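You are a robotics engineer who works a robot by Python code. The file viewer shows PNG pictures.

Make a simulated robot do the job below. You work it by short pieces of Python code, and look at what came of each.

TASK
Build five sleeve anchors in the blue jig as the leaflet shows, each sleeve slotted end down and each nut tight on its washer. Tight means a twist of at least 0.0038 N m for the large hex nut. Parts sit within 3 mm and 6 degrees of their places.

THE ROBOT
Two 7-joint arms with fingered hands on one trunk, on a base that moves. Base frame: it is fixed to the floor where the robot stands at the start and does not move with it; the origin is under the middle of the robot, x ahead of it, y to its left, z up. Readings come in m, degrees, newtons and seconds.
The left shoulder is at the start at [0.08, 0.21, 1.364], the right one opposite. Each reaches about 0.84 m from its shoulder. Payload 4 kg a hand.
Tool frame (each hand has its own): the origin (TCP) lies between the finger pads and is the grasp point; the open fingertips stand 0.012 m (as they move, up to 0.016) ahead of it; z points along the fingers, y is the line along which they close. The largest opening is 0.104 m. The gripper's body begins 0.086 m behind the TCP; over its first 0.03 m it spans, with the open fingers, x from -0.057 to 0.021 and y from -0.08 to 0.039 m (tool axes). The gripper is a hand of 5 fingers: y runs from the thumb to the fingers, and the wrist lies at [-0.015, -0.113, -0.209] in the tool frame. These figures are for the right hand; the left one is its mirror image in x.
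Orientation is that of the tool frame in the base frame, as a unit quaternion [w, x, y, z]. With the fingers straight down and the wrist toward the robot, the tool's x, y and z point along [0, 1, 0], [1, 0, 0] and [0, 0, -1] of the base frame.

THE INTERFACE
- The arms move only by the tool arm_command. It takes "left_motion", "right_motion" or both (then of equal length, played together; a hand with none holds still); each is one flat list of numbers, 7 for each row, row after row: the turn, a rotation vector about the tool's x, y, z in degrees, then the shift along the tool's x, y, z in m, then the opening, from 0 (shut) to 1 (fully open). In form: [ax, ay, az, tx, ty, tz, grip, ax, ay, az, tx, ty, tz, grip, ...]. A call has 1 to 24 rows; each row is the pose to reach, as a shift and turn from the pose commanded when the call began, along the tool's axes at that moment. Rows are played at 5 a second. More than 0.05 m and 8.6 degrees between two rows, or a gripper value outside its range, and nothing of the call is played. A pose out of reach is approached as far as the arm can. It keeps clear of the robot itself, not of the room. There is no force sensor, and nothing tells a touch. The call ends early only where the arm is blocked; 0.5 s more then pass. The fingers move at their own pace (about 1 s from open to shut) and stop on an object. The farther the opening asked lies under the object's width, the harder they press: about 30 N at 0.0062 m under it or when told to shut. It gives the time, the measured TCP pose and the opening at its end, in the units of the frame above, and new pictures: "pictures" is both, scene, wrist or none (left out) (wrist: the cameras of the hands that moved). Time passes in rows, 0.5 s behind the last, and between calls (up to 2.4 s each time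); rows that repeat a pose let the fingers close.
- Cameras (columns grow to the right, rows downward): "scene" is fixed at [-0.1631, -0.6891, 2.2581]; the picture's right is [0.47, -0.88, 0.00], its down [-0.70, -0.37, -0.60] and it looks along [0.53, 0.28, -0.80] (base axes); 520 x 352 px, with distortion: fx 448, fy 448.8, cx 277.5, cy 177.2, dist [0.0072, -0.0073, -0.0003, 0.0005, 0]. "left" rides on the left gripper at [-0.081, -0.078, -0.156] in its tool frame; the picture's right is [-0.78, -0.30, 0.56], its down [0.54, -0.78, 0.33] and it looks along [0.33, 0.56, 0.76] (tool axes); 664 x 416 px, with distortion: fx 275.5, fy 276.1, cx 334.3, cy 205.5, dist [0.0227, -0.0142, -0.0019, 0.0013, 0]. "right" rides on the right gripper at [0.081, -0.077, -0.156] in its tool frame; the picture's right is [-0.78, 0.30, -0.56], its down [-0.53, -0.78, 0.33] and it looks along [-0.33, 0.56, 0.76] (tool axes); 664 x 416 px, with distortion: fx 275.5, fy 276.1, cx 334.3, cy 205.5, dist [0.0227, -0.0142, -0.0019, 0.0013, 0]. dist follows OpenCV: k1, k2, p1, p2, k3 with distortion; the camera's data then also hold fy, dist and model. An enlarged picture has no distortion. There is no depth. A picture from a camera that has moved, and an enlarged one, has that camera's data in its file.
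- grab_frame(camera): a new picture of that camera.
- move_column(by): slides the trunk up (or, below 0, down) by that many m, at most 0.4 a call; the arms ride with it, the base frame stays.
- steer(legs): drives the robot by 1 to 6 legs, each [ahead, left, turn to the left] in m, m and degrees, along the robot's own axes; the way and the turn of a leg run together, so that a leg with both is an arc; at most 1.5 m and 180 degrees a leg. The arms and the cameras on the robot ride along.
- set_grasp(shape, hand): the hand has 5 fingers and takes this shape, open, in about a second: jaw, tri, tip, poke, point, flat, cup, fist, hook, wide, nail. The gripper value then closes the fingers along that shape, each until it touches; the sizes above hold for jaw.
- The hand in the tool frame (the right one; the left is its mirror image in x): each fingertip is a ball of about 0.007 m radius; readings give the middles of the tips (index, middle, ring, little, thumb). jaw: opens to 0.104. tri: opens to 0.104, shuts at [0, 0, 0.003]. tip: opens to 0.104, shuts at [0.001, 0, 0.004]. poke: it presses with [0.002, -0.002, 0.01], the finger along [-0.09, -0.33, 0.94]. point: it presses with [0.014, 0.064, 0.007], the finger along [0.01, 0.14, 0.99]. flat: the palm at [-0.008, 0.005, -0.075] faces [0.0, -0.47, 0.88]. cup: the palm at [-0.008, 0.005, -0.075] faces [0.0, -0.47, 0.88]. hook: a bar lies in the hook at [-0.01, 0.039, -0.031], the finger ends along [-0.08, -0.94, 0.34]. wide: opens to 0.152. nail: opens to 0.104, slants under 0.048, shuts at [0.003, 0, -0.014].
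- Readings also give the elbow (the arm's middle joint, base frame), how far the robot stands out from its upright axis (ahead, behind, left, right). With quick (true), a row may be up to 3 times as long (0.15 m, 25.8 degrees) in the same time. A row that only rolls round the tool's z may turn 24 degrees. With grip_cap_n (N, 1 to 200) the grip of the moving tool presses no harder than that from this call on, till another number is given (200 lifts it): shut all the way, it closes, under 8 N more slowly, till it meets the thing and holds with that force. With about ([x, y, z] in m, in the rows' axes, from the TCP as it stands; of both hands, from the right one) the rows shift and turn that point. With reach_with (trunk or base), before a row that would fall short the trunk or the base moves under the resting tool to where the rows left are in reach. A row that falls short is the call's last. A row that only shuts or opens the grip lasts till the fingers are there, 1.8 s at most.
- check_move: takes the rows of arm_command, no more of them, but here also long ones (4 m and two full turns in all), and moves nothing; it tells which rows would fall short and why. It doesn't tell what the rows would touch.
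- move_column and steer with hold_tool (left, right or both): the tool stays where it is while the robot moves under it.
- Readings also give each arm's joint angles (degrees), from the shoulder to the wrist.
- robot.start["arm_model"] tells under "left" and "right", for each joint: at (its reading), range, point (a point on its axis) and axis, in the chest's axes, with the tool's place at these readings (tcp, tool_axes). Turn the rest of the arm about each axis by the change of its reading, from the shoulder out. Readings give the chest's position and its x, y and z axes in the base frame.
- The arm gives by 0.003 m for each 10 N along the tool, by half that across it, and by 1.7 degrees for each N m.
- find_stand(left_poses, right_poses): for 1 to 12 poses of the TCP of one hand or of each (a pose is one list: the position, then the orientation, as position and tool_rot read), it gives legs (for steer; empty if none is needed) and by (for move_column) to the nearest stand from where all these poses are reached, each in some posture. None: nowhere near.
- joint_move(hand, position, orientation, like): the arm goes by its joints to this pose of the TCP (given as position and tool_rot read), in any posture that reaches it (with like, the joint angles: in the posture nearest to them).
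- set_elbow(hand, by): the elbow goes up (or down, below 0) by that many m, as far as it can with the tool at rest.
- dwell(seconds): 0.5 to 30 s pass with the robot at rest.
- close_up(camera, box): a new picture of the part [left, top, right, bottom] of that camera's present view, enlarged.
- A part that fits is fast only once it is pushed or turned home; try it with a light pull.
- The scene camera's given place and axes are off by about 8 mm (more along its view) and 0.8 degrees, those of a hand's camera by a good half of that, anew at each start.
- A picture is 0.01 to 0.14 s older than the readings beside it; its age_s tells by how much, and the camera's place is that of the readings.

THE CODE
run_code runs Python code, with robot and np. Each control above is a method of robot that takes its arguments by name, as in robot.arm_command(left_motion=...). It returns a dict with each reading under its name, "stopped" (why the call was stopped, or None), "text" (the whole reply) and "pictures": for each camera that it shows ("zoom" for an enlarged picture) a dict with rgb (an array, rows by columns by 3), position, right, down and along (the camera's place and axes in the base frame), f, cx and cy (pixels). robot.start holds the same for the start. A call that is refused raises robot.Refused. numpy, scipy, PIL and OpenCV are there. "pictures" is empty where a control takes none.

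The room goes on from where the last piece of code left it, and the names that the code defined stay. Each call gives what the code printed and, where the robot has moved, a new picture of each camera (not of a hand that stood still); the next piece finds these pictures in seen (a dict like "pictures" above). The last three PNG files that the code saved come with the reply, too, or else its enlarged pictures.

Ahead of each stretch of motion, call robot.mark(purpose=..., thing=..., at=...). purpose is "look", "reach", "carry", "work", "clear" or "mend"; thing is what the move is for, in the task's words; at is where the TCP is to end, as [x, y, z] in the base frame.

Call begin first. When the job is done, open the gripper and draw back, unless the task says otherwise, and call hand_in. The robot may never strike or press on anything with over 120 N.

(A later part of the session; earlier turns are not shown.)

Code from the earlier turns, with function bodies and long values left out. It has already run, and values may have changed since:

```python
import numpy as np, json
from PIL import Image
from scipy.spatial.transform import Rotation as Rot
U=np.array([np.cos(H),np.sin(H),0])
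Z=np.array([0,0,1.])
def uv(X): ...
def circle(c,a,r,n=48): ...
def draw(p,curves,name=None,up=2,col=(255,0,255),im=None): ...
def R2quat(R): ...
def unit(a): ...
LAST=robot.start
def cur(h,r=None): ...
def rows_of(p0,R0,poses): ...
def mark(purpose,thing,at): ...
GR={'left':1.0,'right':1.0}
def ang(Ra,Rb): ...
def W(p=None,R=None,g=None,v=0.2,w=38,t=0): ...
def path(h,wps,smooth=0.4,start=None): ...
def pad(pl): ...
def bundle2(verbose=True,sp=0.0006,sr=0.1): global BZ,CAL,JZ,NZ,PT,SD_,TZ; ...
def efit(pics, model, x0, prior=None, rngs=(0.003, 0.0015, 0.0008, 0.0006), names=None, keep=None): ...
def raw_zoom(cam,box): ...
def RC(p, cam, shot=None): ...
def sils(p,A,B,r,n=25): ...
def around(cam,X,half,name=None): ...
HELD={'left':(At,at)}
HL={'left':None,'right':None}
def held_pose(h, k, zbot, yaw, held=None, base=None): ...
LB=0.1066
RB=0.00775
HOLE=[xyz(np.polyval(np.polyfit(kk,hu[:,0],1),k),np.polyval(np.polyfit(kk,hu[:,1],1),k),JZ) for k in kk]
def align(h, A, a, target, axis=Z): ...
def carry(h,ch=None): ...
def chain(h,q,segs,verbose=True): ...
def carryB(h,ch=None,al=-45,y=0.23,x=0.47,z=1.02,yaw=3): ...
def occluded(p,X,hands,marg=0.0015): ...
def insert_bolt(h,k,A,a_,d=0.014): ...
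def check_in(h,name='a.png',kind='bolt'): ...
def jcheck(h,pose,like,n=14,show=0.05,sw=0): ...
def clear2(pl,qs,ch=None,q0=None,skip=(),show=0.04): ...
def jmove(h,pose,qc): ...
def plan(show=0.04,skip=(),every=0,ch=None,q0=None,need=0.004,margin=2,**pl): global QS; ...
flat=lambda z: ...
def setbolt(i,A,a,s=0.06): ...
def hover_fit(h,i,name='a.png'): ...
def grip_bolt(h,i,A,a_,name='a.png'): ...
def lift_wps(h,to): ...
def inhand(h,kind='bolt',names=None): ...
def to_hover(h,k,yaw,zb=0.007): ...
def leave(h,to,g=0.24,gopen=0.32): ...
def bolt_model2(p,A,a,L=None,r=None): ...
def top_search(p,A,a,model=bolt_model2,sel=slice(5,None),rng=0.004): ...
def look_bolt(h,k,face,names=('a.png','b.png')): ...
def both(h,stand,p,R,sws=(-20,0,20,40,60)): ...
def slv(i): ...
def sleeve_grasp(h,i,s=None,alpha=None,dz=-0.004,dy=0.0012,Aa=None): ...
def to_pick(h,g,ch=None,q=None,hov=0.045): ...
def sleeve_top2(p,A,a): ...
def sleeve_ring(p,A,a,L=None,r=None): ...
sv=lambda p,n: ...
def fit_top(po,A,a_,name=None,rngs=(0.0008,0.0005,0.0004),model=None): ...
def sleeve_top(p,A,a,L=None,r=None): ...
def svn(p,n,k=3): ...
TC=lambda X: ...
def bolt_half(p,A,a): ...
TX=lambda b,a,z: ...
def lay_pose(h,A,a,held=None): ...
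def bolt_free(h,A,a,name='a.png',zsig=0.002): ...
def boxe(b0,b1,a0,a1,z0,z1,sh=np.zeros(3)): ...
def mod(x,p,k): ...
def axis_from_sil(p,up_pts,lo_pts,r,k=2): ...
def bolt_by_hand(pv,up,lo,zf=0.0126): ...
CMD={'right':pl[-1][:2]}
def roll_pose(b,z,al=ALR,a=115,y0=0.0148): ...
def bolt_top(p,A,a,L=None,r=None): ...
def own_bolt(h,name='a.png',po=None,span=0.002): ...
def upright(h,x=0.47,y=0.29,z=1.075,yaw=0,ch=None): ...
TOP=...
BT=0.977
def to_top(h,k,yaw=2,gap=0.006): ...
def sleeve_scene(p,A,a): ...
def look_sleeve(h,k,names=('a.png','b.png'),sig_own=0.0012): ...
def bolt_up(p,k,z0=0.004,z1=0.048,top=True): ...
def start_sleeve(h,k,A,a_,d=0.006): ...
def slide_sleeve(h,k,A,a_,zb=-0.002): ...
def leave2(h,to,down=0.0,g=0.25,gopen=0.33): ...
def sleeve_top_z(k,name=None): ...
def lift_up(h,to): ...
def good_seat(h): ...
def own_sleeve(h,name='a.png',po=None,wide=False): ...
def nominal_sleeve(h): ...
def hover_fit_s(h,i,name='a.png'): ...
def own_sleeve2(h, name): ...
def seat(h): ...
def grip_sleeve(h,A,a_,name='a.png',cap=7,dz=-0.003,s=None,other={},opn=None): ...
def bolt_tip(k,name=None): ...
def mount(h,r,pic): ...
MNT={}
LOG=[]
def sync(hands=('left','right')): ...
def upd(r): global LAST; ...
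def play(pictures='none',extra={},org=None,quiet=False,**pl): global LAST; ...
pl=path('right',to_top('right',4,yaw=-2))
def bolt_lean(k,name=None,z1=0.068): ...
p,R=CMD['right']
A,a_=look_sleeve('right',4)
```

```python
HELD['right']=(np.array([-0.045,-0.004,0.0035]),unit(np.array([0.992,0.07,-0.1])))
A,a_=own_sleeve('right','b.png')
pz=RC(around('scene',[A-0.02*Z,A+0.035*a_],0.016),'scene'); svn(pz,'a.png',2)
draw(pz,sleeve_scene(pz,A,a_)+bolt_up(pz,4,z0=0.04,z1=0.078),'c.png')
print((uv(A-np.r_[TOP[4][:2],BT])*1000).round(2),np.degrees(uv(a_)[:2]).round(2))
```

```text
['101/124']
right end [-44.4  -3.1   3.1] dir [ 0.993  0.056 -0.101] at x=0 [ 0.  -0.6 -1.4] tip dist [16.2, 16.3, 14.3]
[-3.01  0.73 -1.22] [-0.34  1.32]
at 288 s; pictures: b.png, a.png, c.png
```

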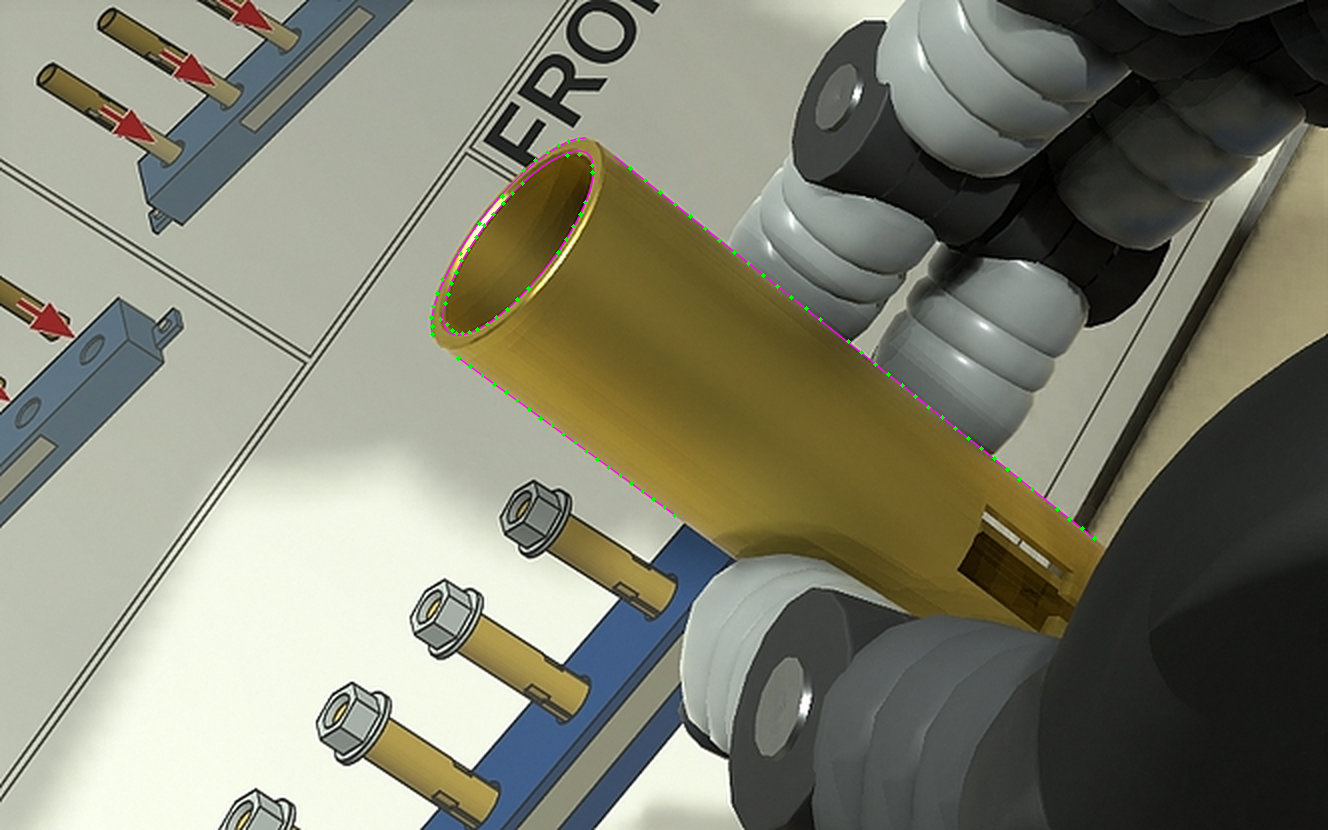

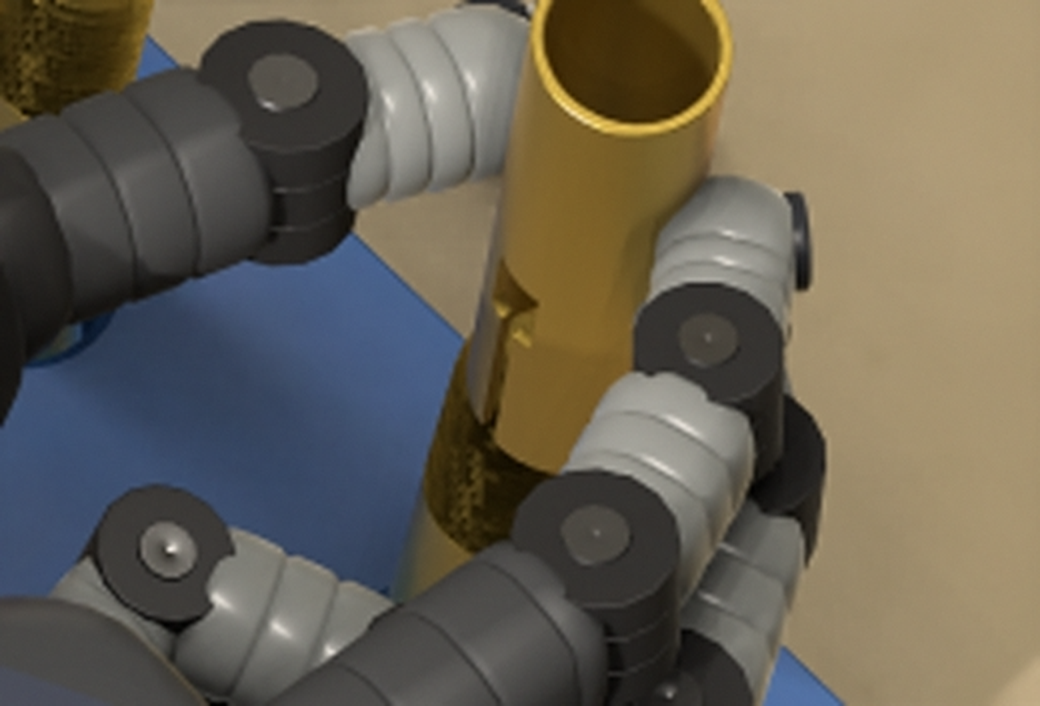

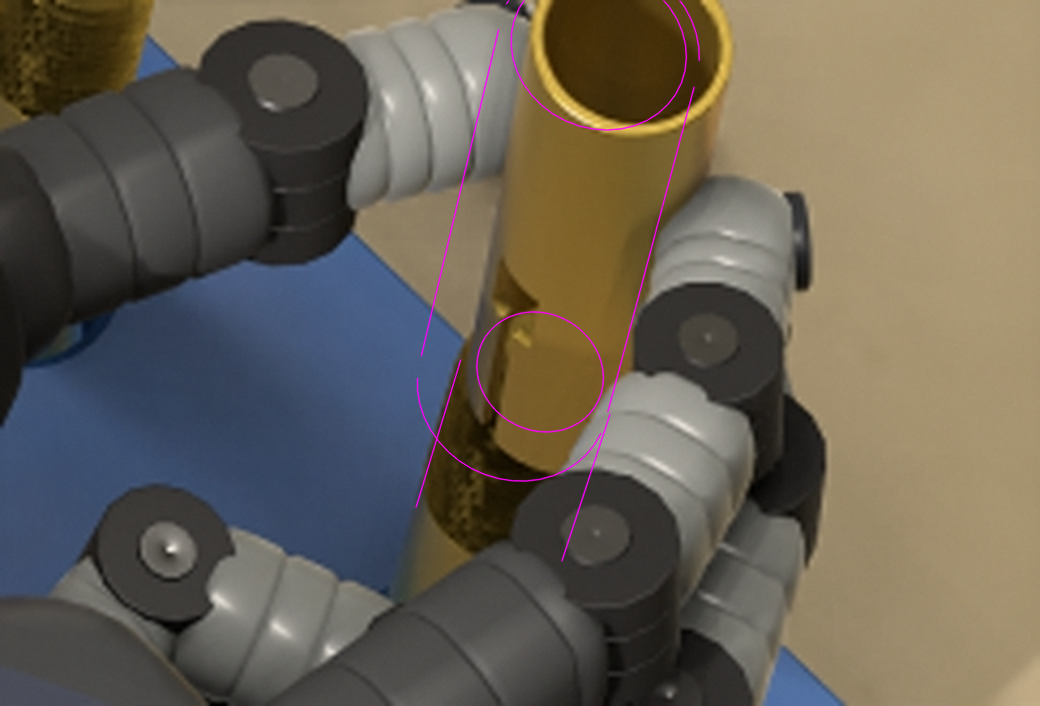

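```python
er=unit(pz['right']*[1,1,0]); p,R=CMD['right']; d=-0.0023*er
r=play(right=path('right',[W(p+0.002*Z+0.2*d,v=0.01),W(p+0.002*Z+d,v=0.01),W(t=0.2)],start=(p,R,0.0)),org=CMD)
def foot_view(h,k,name='a.png',z=BT):
    c=np.r_[TOP[k][:2],z]; pz=RC(around('scene',[c-0.02*Z,c+0.03*Z],0.014),'scene'); im=draw(pz,[circle(c,Z,0.0095)[::1]]+[c],None)
    Image.fromarray(np.hstack([np.array(Image.fromarray(pz['rgb']).resize((1040,706),Image.LANCZOS))[:,200:840],im[:706,200:840]])).save(name); return pz
pz=foot_view('right',4)
```

```text
right at [ 0.5912 -0.4479  1.0213] off mm [-2.4 -2.1 -0.9] raw off [-1.7 -2.   0.7] deg 0.28 w 0.0131 q [-28.0, -3.9, -22.9, 80.6, 90.2, 90.2, 5.9] elbow [ 0.199 -0.558  1.067]
at 289 s; pictures: scene, a.png
```

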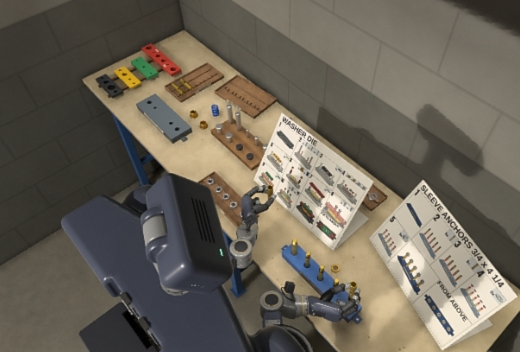

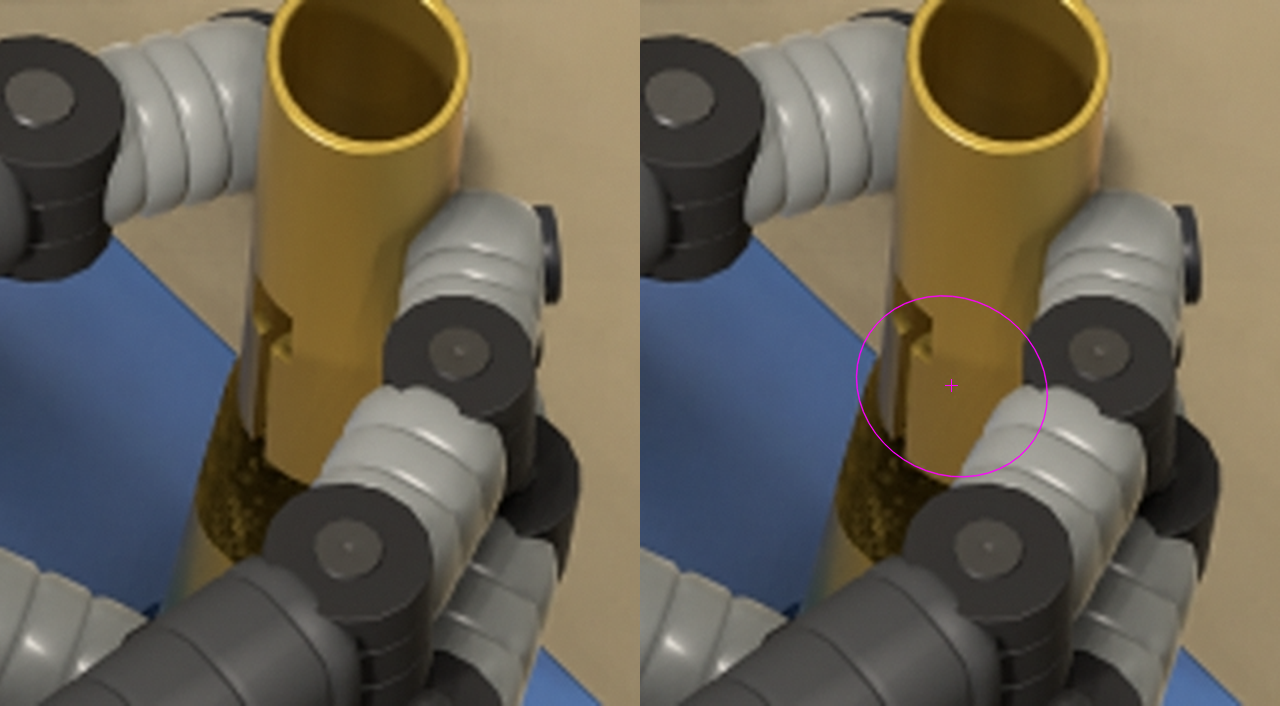

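```python
p,R=CMD['right']
r=play(right=path('right',[W(p+0.003*Z,v=0.01),W(t=0.3)],start=(p,R,0.0)),org=CMD)
pz=foot_view('right',4,z=BT+0.003); A,a_=own_sleeve('right','b.png'); print((uv(A-np.r_[TOP[4][:2],BT])*1000).round(2),np.degrees(uv(a_)[:2]).round(2))
```

```text
right at [ 0.5919 -0.4459  1.0241] off mm [-1.7 -0.  -1.2] raw off [-3.8 -0.5 -0.9] deg 0.39 w 0.014 q [-28.1, -3.9, -22.9, 81.1, 90.1, 90.3, 5.5] elbow [ 0.199 -0.558  1.067]
['105/124']
right end [-45.   -2.5   4.5] dir [ 0.991  0.034 -0.132] at x=0 [ 0.  -0.9 -1.5] tip dist [16.3, 15.2, 14.2]
[-3.73  1.08  1.78] [-2.02  2.61]
at 291 s; pictures: scene, a.png, b.png
```

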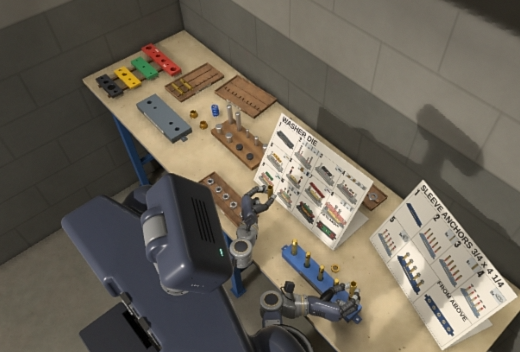

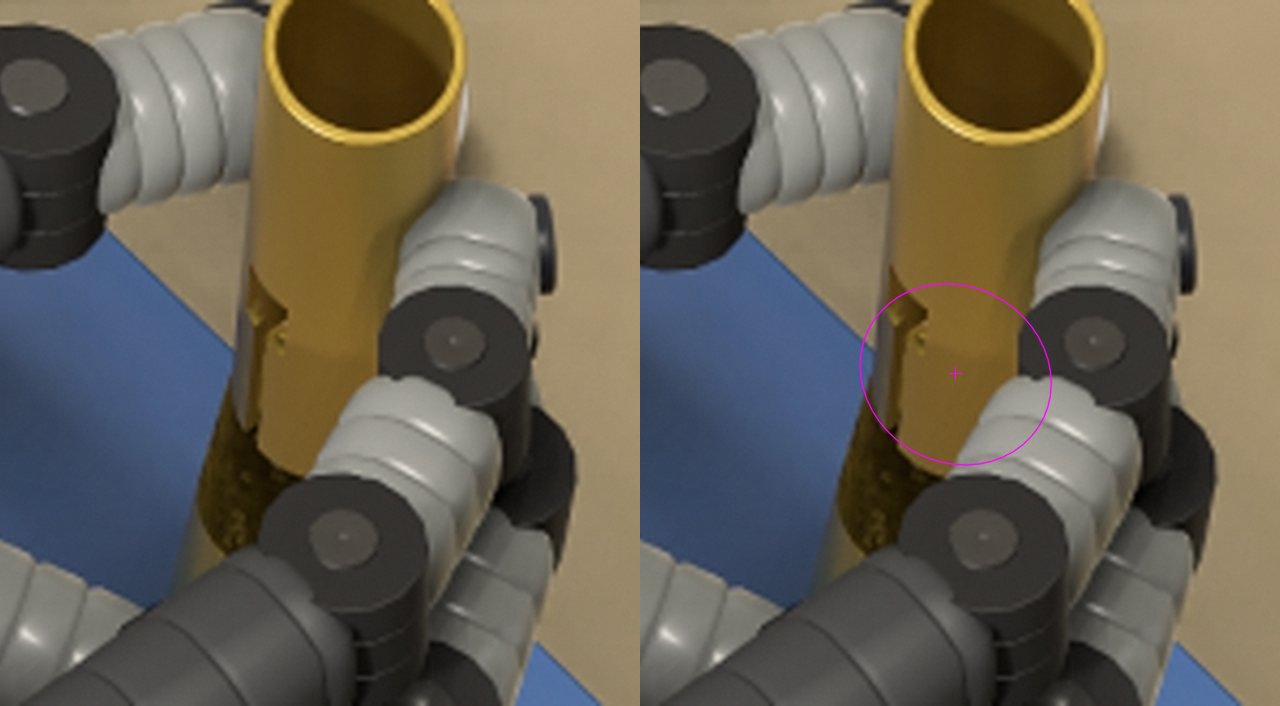

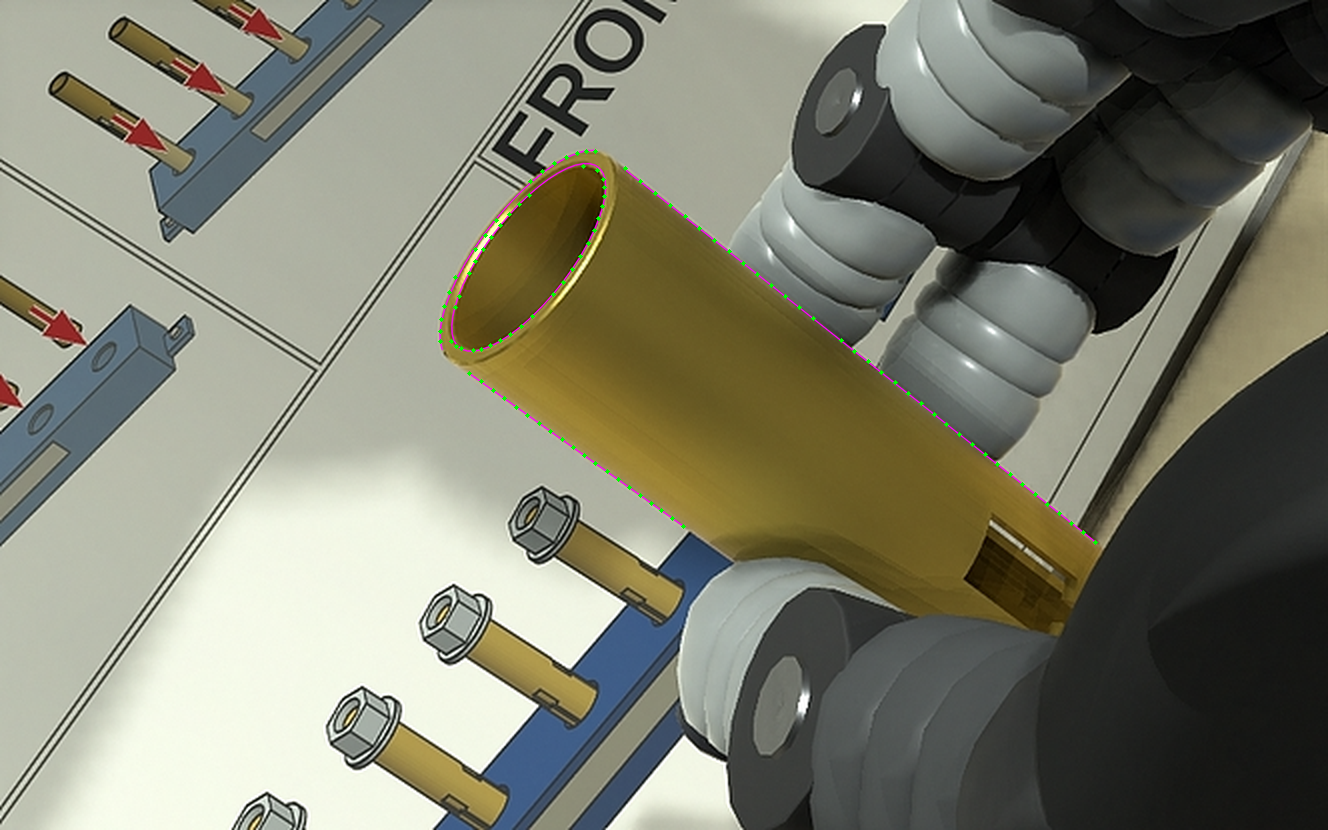

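```python
ef=unit((TOP[4]-pz['position'])*[1,1,0]); er=np.cross(ef,Z); print(uv(ef),uv(er))
p,R=CMD['right']; d=-0.0014*er+0.0005*ef; mark('carry','sleeve',held_pose('right',4,JZ-0.012,-2)[0])
r=play(right=path('right',[W(p+d,v=0.01,t=0.2),W(p+d-0.0065*Z,v=0.014)],start=(p,R,0.0)),org=CMD)
pz=foot_view('right',4,z=BT-0.004); A,a_=own_sleeve('right','b.png'); print((uv(A-np.r_[TOP[4][:2],BT])*1000).round(2),np.degrees(uv(a_)[:2]).round(2))
```

```text
[ 0.8967  0.4427 -0.    ] [ 0.4427 -0.8967  0.    ]
right at [ 0.5921 -0.4458  1.0187] off mm [-1.3 -1.4 -0.1] raw off [-2.1 -0.7  0.5] deg 0.34 w 0.014 q [-28.2, -3.5, -23.2, 79.7, 90.3, 90.6, 6.5] elbow [ 0.2   -0.558  1.065]
['109/124']
right end [-45.   -2.6   4.4] dir [ 0.991  0.036 -0.132] at x=0 [ 0.  -0.9 -1.5] tip dist [16.3, 15.3, 14.2]
[-3.57  1.13 -3.61] [-1.89  2.67]
at 292 s; pictures: scene, right, a.png, b.png
```

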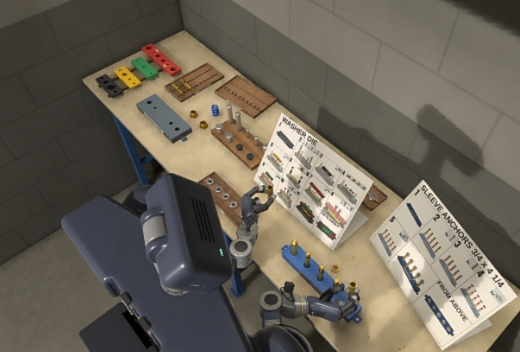

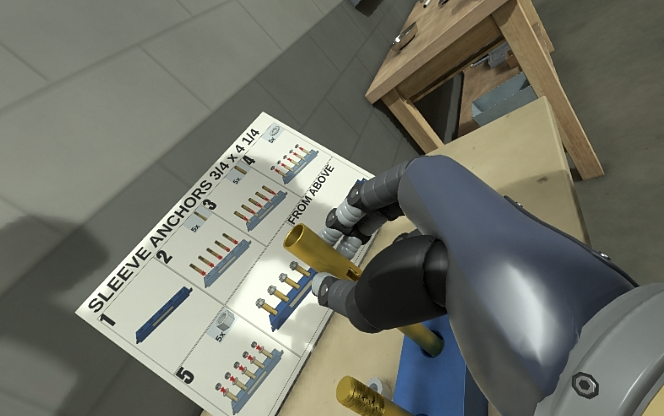

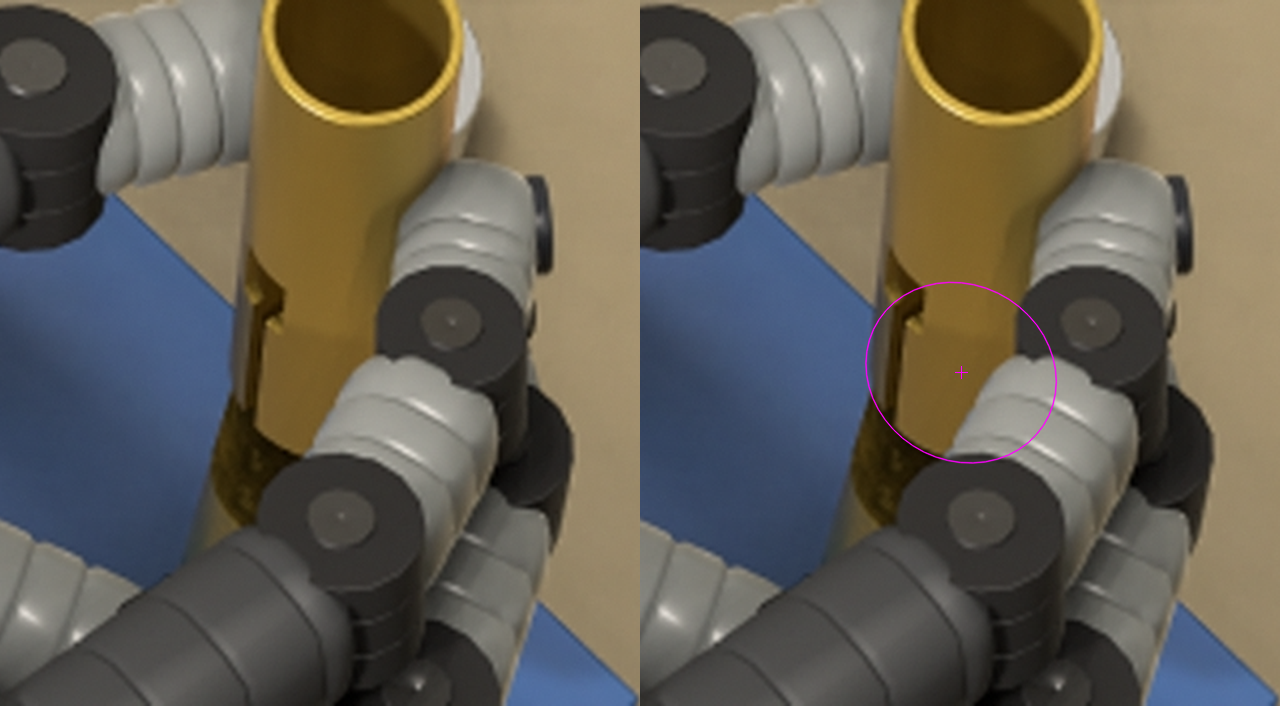

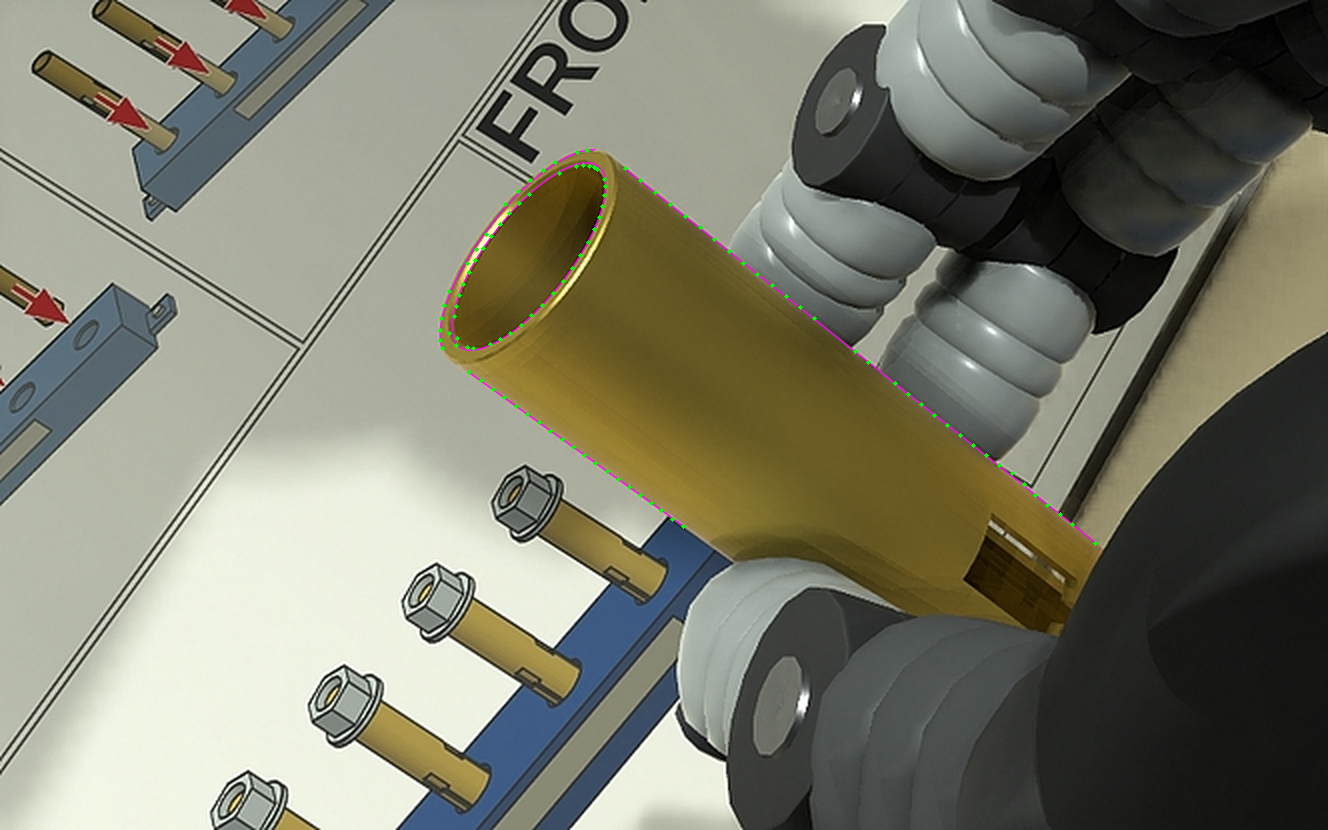

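```python
def slide_sleeve(h,k,A,a_,zb=-0.0115):
    T1=align(h,A,a_,np.r_[HOLE[k][:2]*0.5+TOP[k][:2]*0.5,A[2]]); T2=(T1[0]+(JZ+zb-A[2])*Z,T1[1])
    pl=path(h,[W(T1[0]-0.005*Z,T1[1],v=0.02,t=0.5),W(T2[0]+0.02*Z,v=0.05),W(*T2,v=0.025)])
    HL[h]=None
    return pl
A2=np.r_[TOP[4][:2],BT-0.0035]+0.0006*er; a2=unit(Z-np.radians(4)*er)
pl=slide_sleeve('right',4,A2,a2)
if plan(right=pl,margin=0,skip=('b4',),need=0.001):
    r=play(right=pl); check_in('right',kind='sleeve')
```

```text
right 15 rows; end q [-29.   1. -24.  61.  96.  89.  23.] miss 0.0 limit margin 25.0 (j6 row 0) max step 3.0
clearance: [('right hand jig', 9, 14), ('right hand b3', 20, 14), ('right hand table', 22, 14)]
15 rows: every row is in reach
right at [ 0.5941 -0.448   0.9311] off mm [1.  0.2 1.8] raw off [-1.3  1.3  0.1] deg 0.55 w 0.0152 q [-28.8, 1.0, -24.5, 60.6, 95.8, 89.6, 23.3] elbow [ 0.223 -0.548  1.063]
at 295 s; pictures: scene, right, a.png
```

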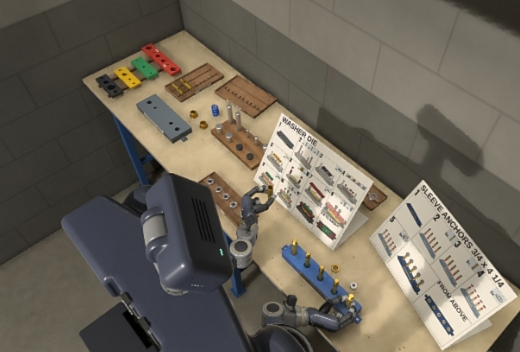

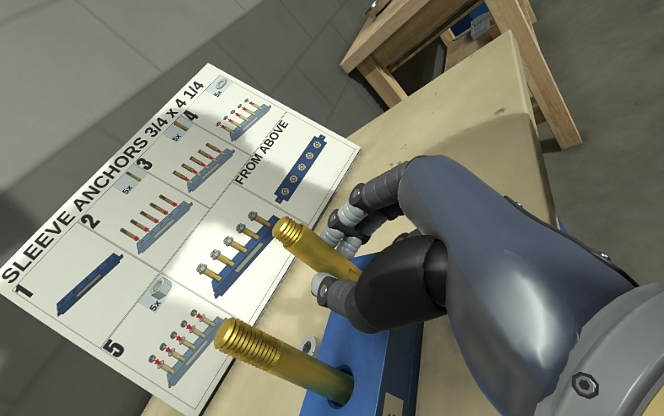

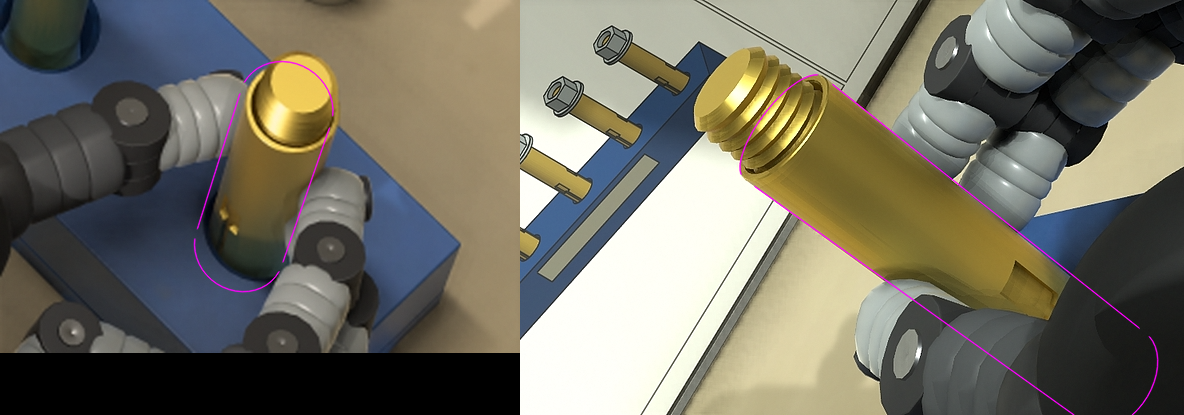

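```python
to=carryB('right',y=0.27,z=1.03)
pr=path('right',leave2('right',to,0.0015))
own_sleeve2('left',None); seat('left')
if plan(right=pr,margin=0,skip=('b4',),need=0.001):
    mark('clear','sleeve',to[0]); r=play(right=pr)
    pl=path('left',to_top('left',1,yaw=0,gap=0.005))
    if plan(left=pl,margin=0,need=0.002):
        mark('carry','sleeve',held_pose('left',1,JZ-0.012,0)[0]); r=play(left=pl); own_sleeve('left',None); A,a_=look_sleeve('left',1)
        sleeve_top_z(4,'c.png')
```

```text
['108/124']
left end [46.4 -6.2  8.4] dir [-0.981  0.081 -0.175] at x=0 [ 0.  -2.4  0.1] tip dist [18.1, 17.9, 12.9]
tips past the axis by -1.6 mm
right 16 rows; end q [-14.  -3.  -0. 109. 131.  79. -59.] miss 0.0 limit margin 22.0 (j6 row 8) max step 16.0
clearance: [('right hand jig', 9, 2), ('right hand b3', 13, 4), ('right hand table', 22, 2)]
16 rows: every row is in reach
right at [ 0.6224 -0.5918  1.028 ] off mm [ 1.  -0.3 -2. ] raw off [-1.3  0.1 -1.2] deg 0.25 w 0.0261 q [-15.0, -3.4, 0.5, 109.2, 131.0, 79.1, -59.0] elbow [ 0.193 -0.545  1.068]
left 11 rows; end q [-15.   6. -49.  78. 102.  99.  -1.] miss 0.0 limit margin 16.0 (j6 row 9) max step 9.0
clearance: [('left held b1', 4, 10), ('left held b0', 35, 5), ('left hand b1', 36, 10)]
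11 rows: every row is in reach
left at [ 0.5966 -0.2611  1.031 ] off mm [ 0.8 -1.7  1.5] raw off [ 1.5 -3.1  0.1] deg 0.26 w 0.0148 q [-14.4, 6.8, -50.4, 77.7, 102.3, 99.6, -0.7] elbow [ 0.252 -0.104  1.064]
['113/124']
left end [46.9 -6.5  7.2] dir [-0.987  0.079 -0.14 ] at x=0 [ 0.  -2.7  0.6] tip dist [18.3, 17.8, 13.3]
left end [46.7 -6.7  7.1] dir [-0.986  0.08  -0.143] at x=0 [ 0.  -2.9  0.3] tip dist [18.5, 18.0, 13.2]
['97/160', '106/124'] reading error [-0.3 -0.5  0.6] bottom - bolt top [-1.82 -2.9   7.04] tilt [2.   0.08] sd [0.66 0.25 1.23 0.13 0.32]
4 top offset [ 0.3  0.1 81.5] bolt shows mm 12.1 24
at 303 s; pictures: scene, right, left, a.png, b.png, c.png
```

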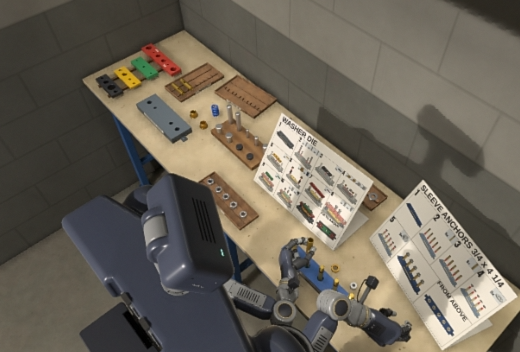

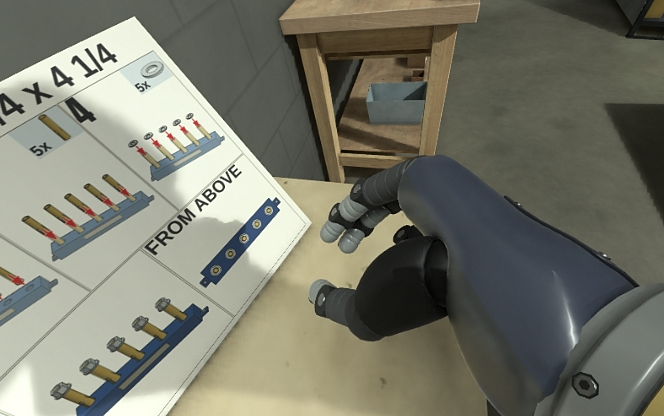

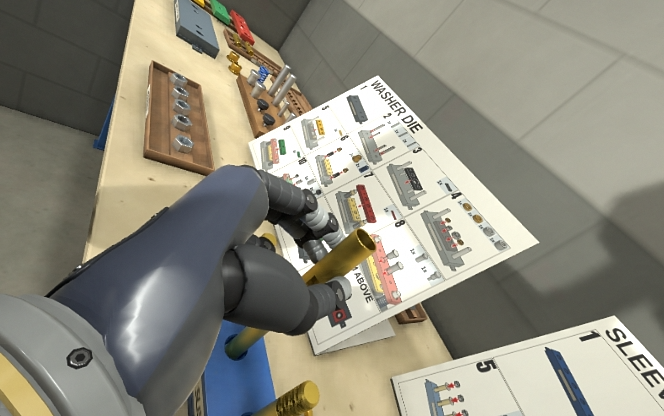

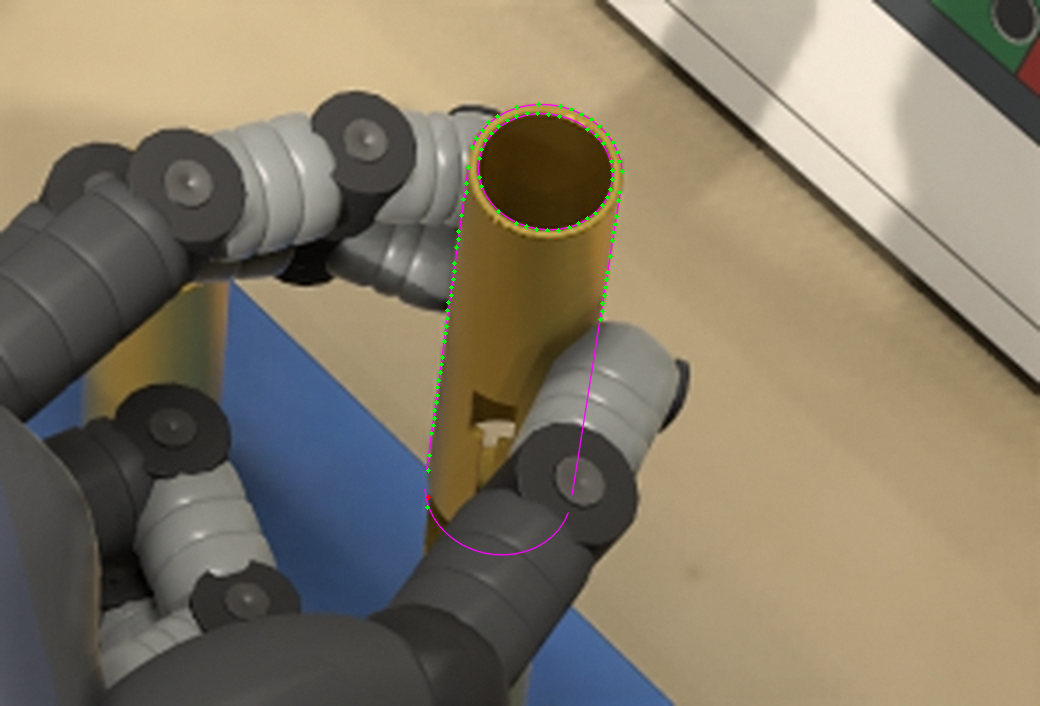

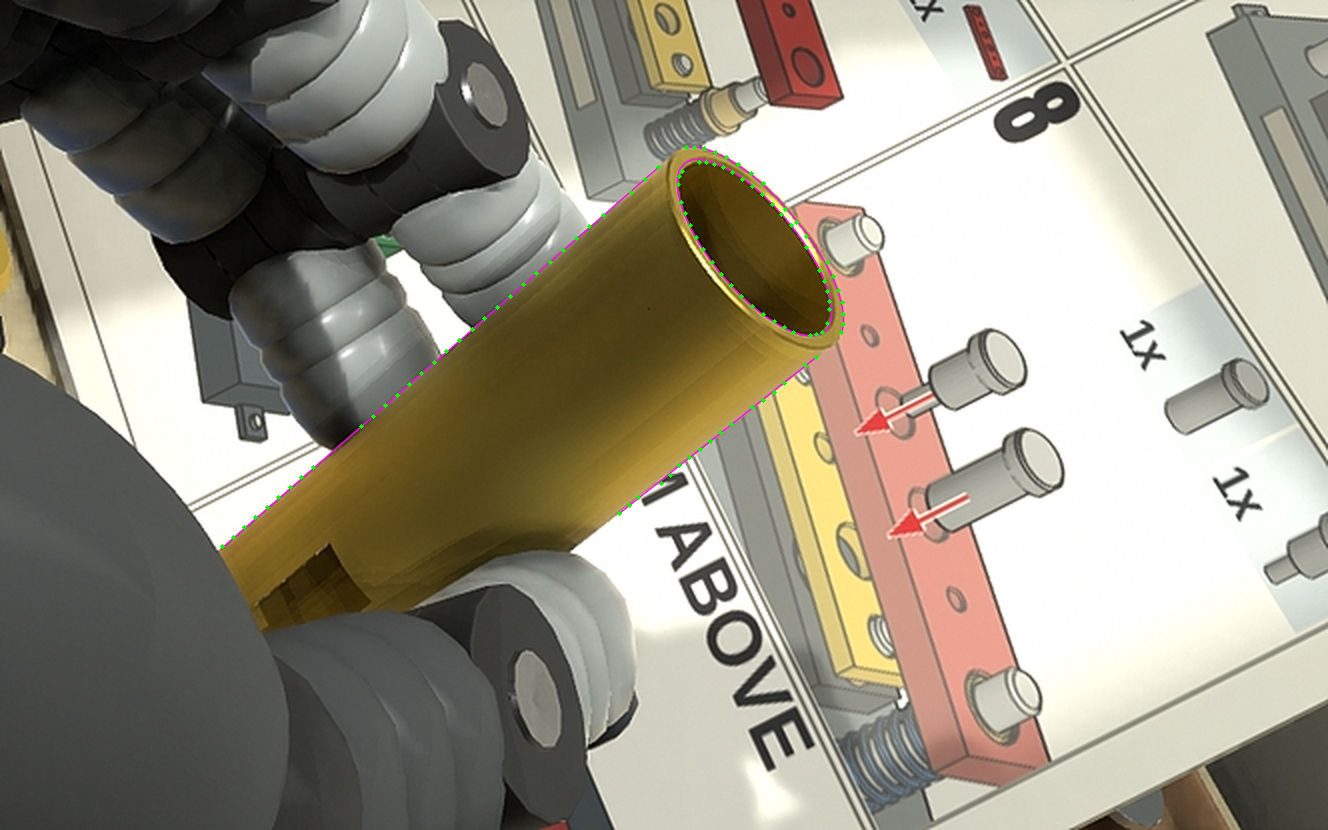

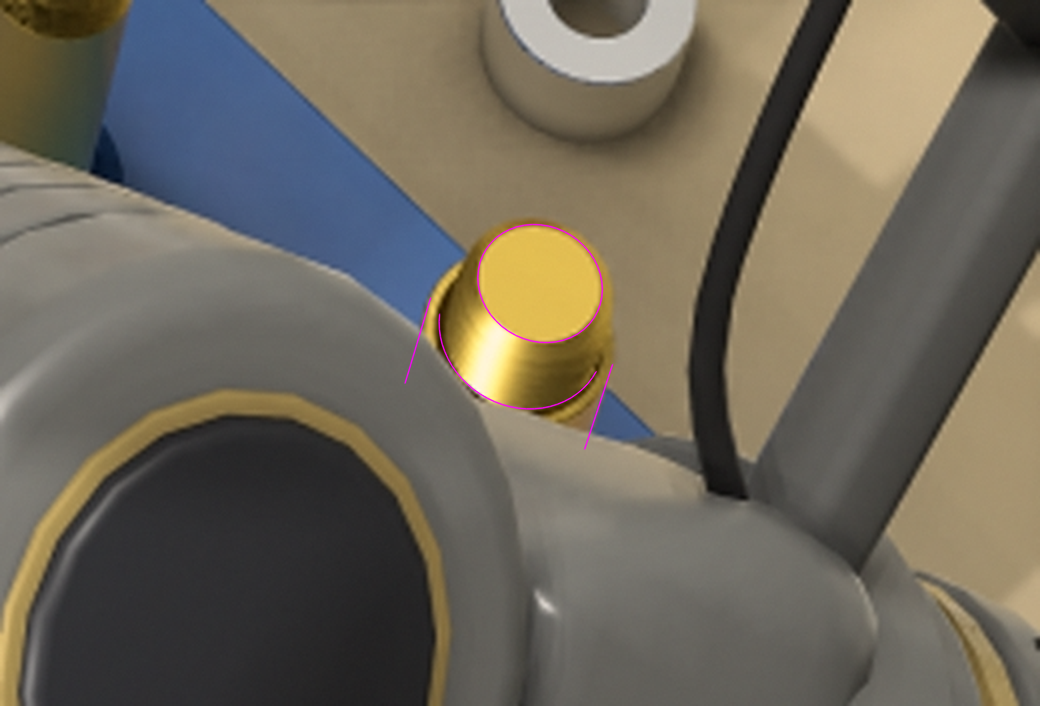

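```python
def nudge(h,d,v=0.015,first=None):
    p,R=CMD[h] if first is None else first
    return play(**{h:path(h,[W(p+d,v=v,t=0.2),W(t=0.2)],start=(p,R,GR[h]))},org={h:(p,R)})
d=np.r_[TOP[1][:2],BT+0.0025]-A-0.0004*U
r=nudge('left',d); own_sleeve('left',None); A,a_=look_sleeve('left',1,names=(None,'b.png')); pz=foot_view('left',1,z=A[2])
```

```text
left at [ 0.5992 -0.2588  1.0271] off mm [ 1.9 -2.2  2.1] raw off [ 0.5 -2.8  0.2] deg 0.27 w 0.0149 q [-14.1, 6.5, -50.1, 77.0, 102.1, 98.9, 0.1] elbow [ 0.254 -0.103  1.065]
['102/124']
left end [46.3 -6.6  8.6] dir [-0.981  0.09  -0.172] at x=0 [ 0.  -2.4  0.4] tip dist [18.0, 17.2, 12.6]
left end [46.  -6.9  8.5] dir [-0.98   0.091 -0.178] at x=0 [ 0.  -2.6  0.1] tip dist [18.3, 17.5, 12.4]
['100/160', '107/124'] reading error [-0.9 -0.2 -0.2] bottom - bolt top [ 1.57 -0.46  2.71] tilt [-0.03  0.76] sd [0.56 0.21 1.05 0.15 0.32]
at 304 s; pictures: scene, left, b.png, a.png
```

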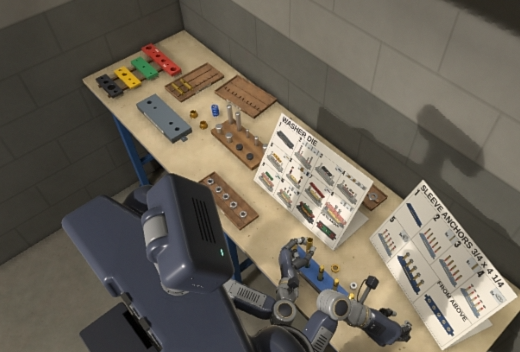

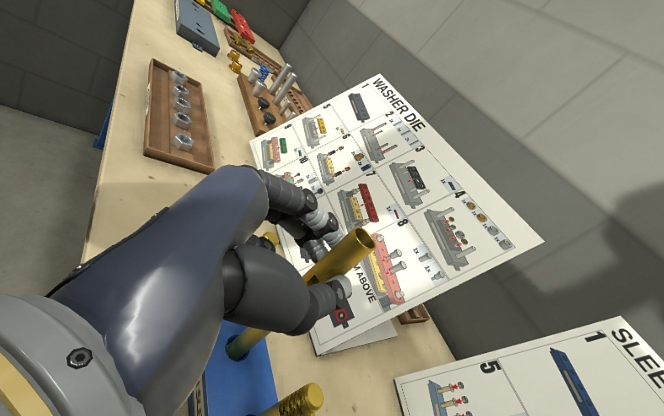

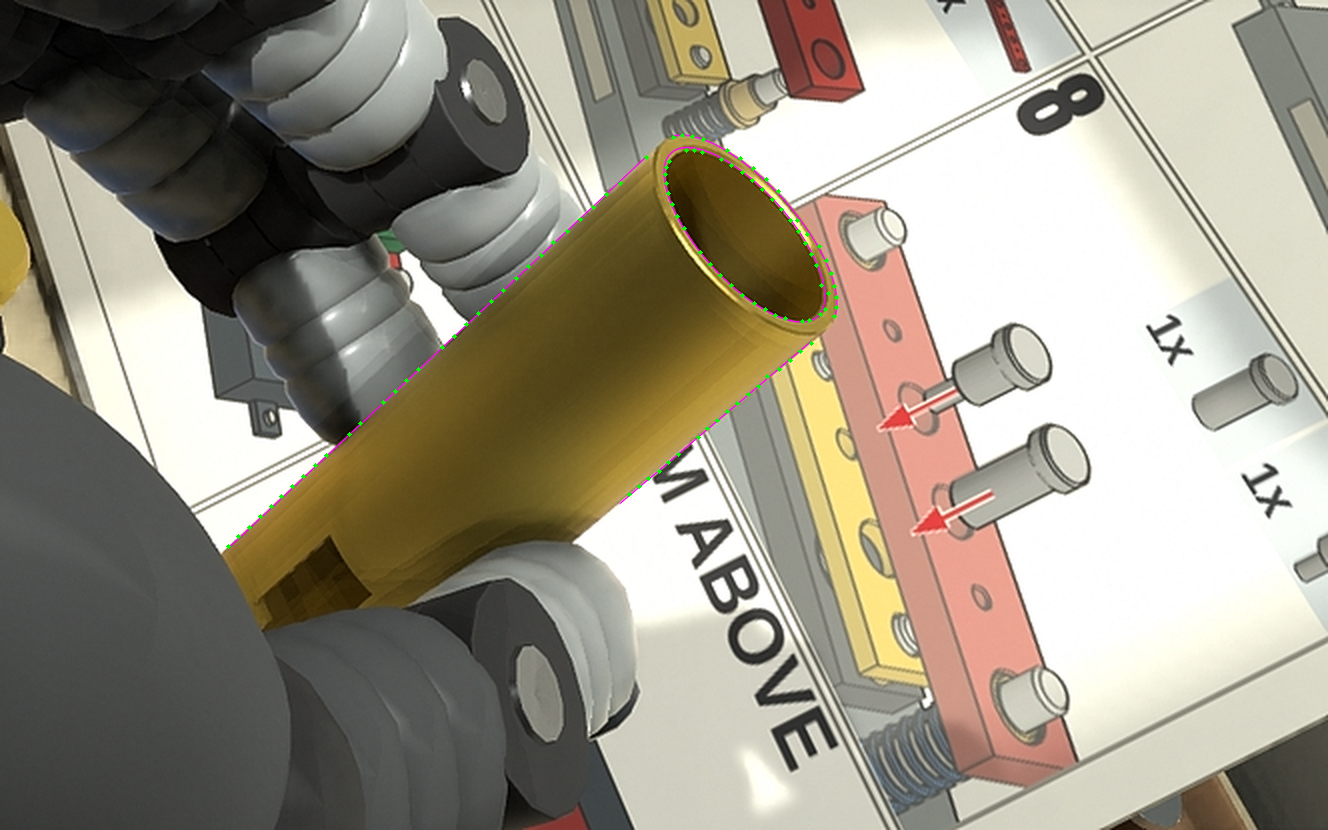

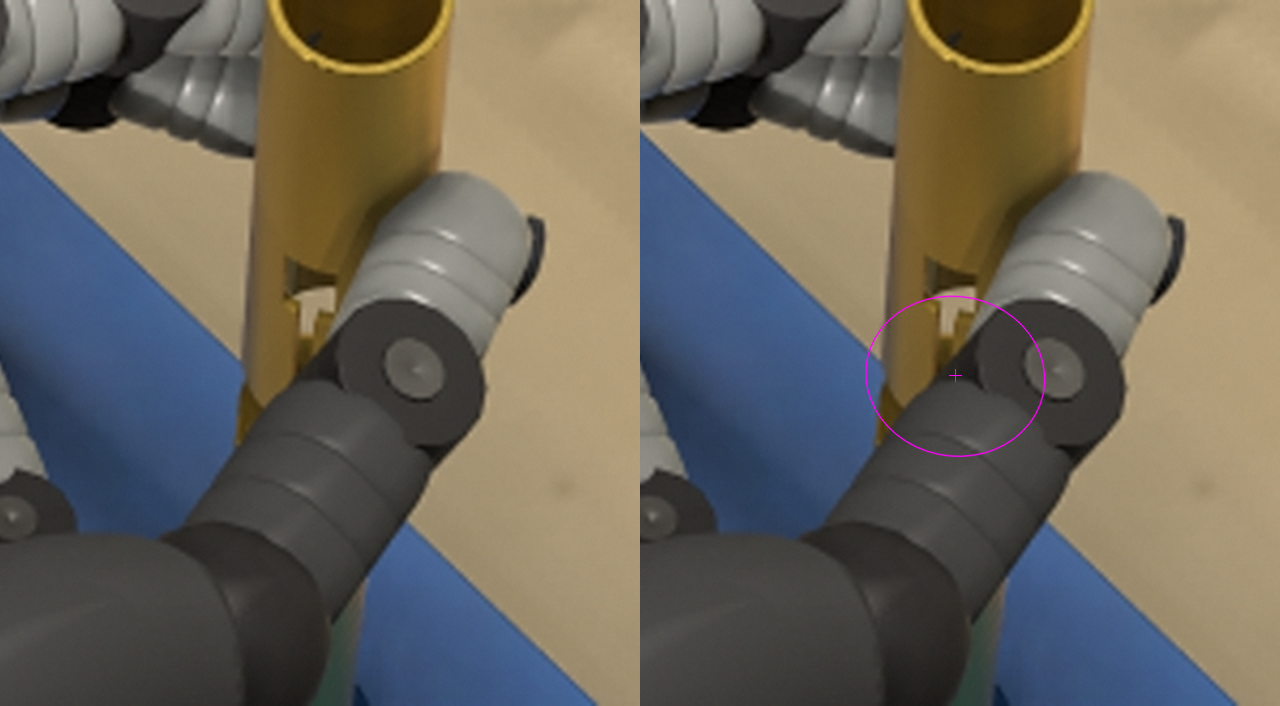

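```python
def efr(k):
    ef=unit((TOP[k]-pz['position'])*[1,1,0]); return ef,np.cross(ef,Z)
def dip(h,d,down,v=0.014):
    p,R=CMD[h]; return play(**{h:path(h,[W(p+d,v=0.01,t=0.25),W(p+d-down*Z,v=v)],start=(p,R,GR[h]))},org=CMD)
ef,er=efr(1); r=dip('left',-0.0017*er-0.0014*ef,0.0075)
own_sleeve('left',None); A,a_=look_sleeve('left',1,names=(None,'b.png')); pz=foot_view('left',1,z=A[2])
```

```text
left at [ 0.596  -0.2574  1.018 ] off mm [ 0.9 -1.2  0.6] raw off [ 0.3 -3.8 -1.5] deg 0.31 w 0.0157 q [-14.3, 6.2, -50.1, 75.7, 102.2, 98.8, 1.5] elbow [ 0.251 -0.101  1.065]
['107/124']
left end [46.7 -6.5  9. ] dir [-0.979  0.074 -0.187] at x=0 [ 0.  -2.9  0.1] tip dist [17.5, 17.7, 13.3]
left end [46.5 -6.6  9.1] dir [-0.978  0.075 -0.192] at x=0 [ 0. -3. -0.] tip dist [17.6, 17.8, 13.2]
['88/160', '104/124'] reading error [ 0.7 -0.3  0.2] bottom - bolt top [ 0.47  1.17 -6.58] tilt [-0.77 -0.2 ] sd [0.54 0.21 1.03 0.14 0.33]
at 305 s; pictures: scene, left, b.png, a.png
```

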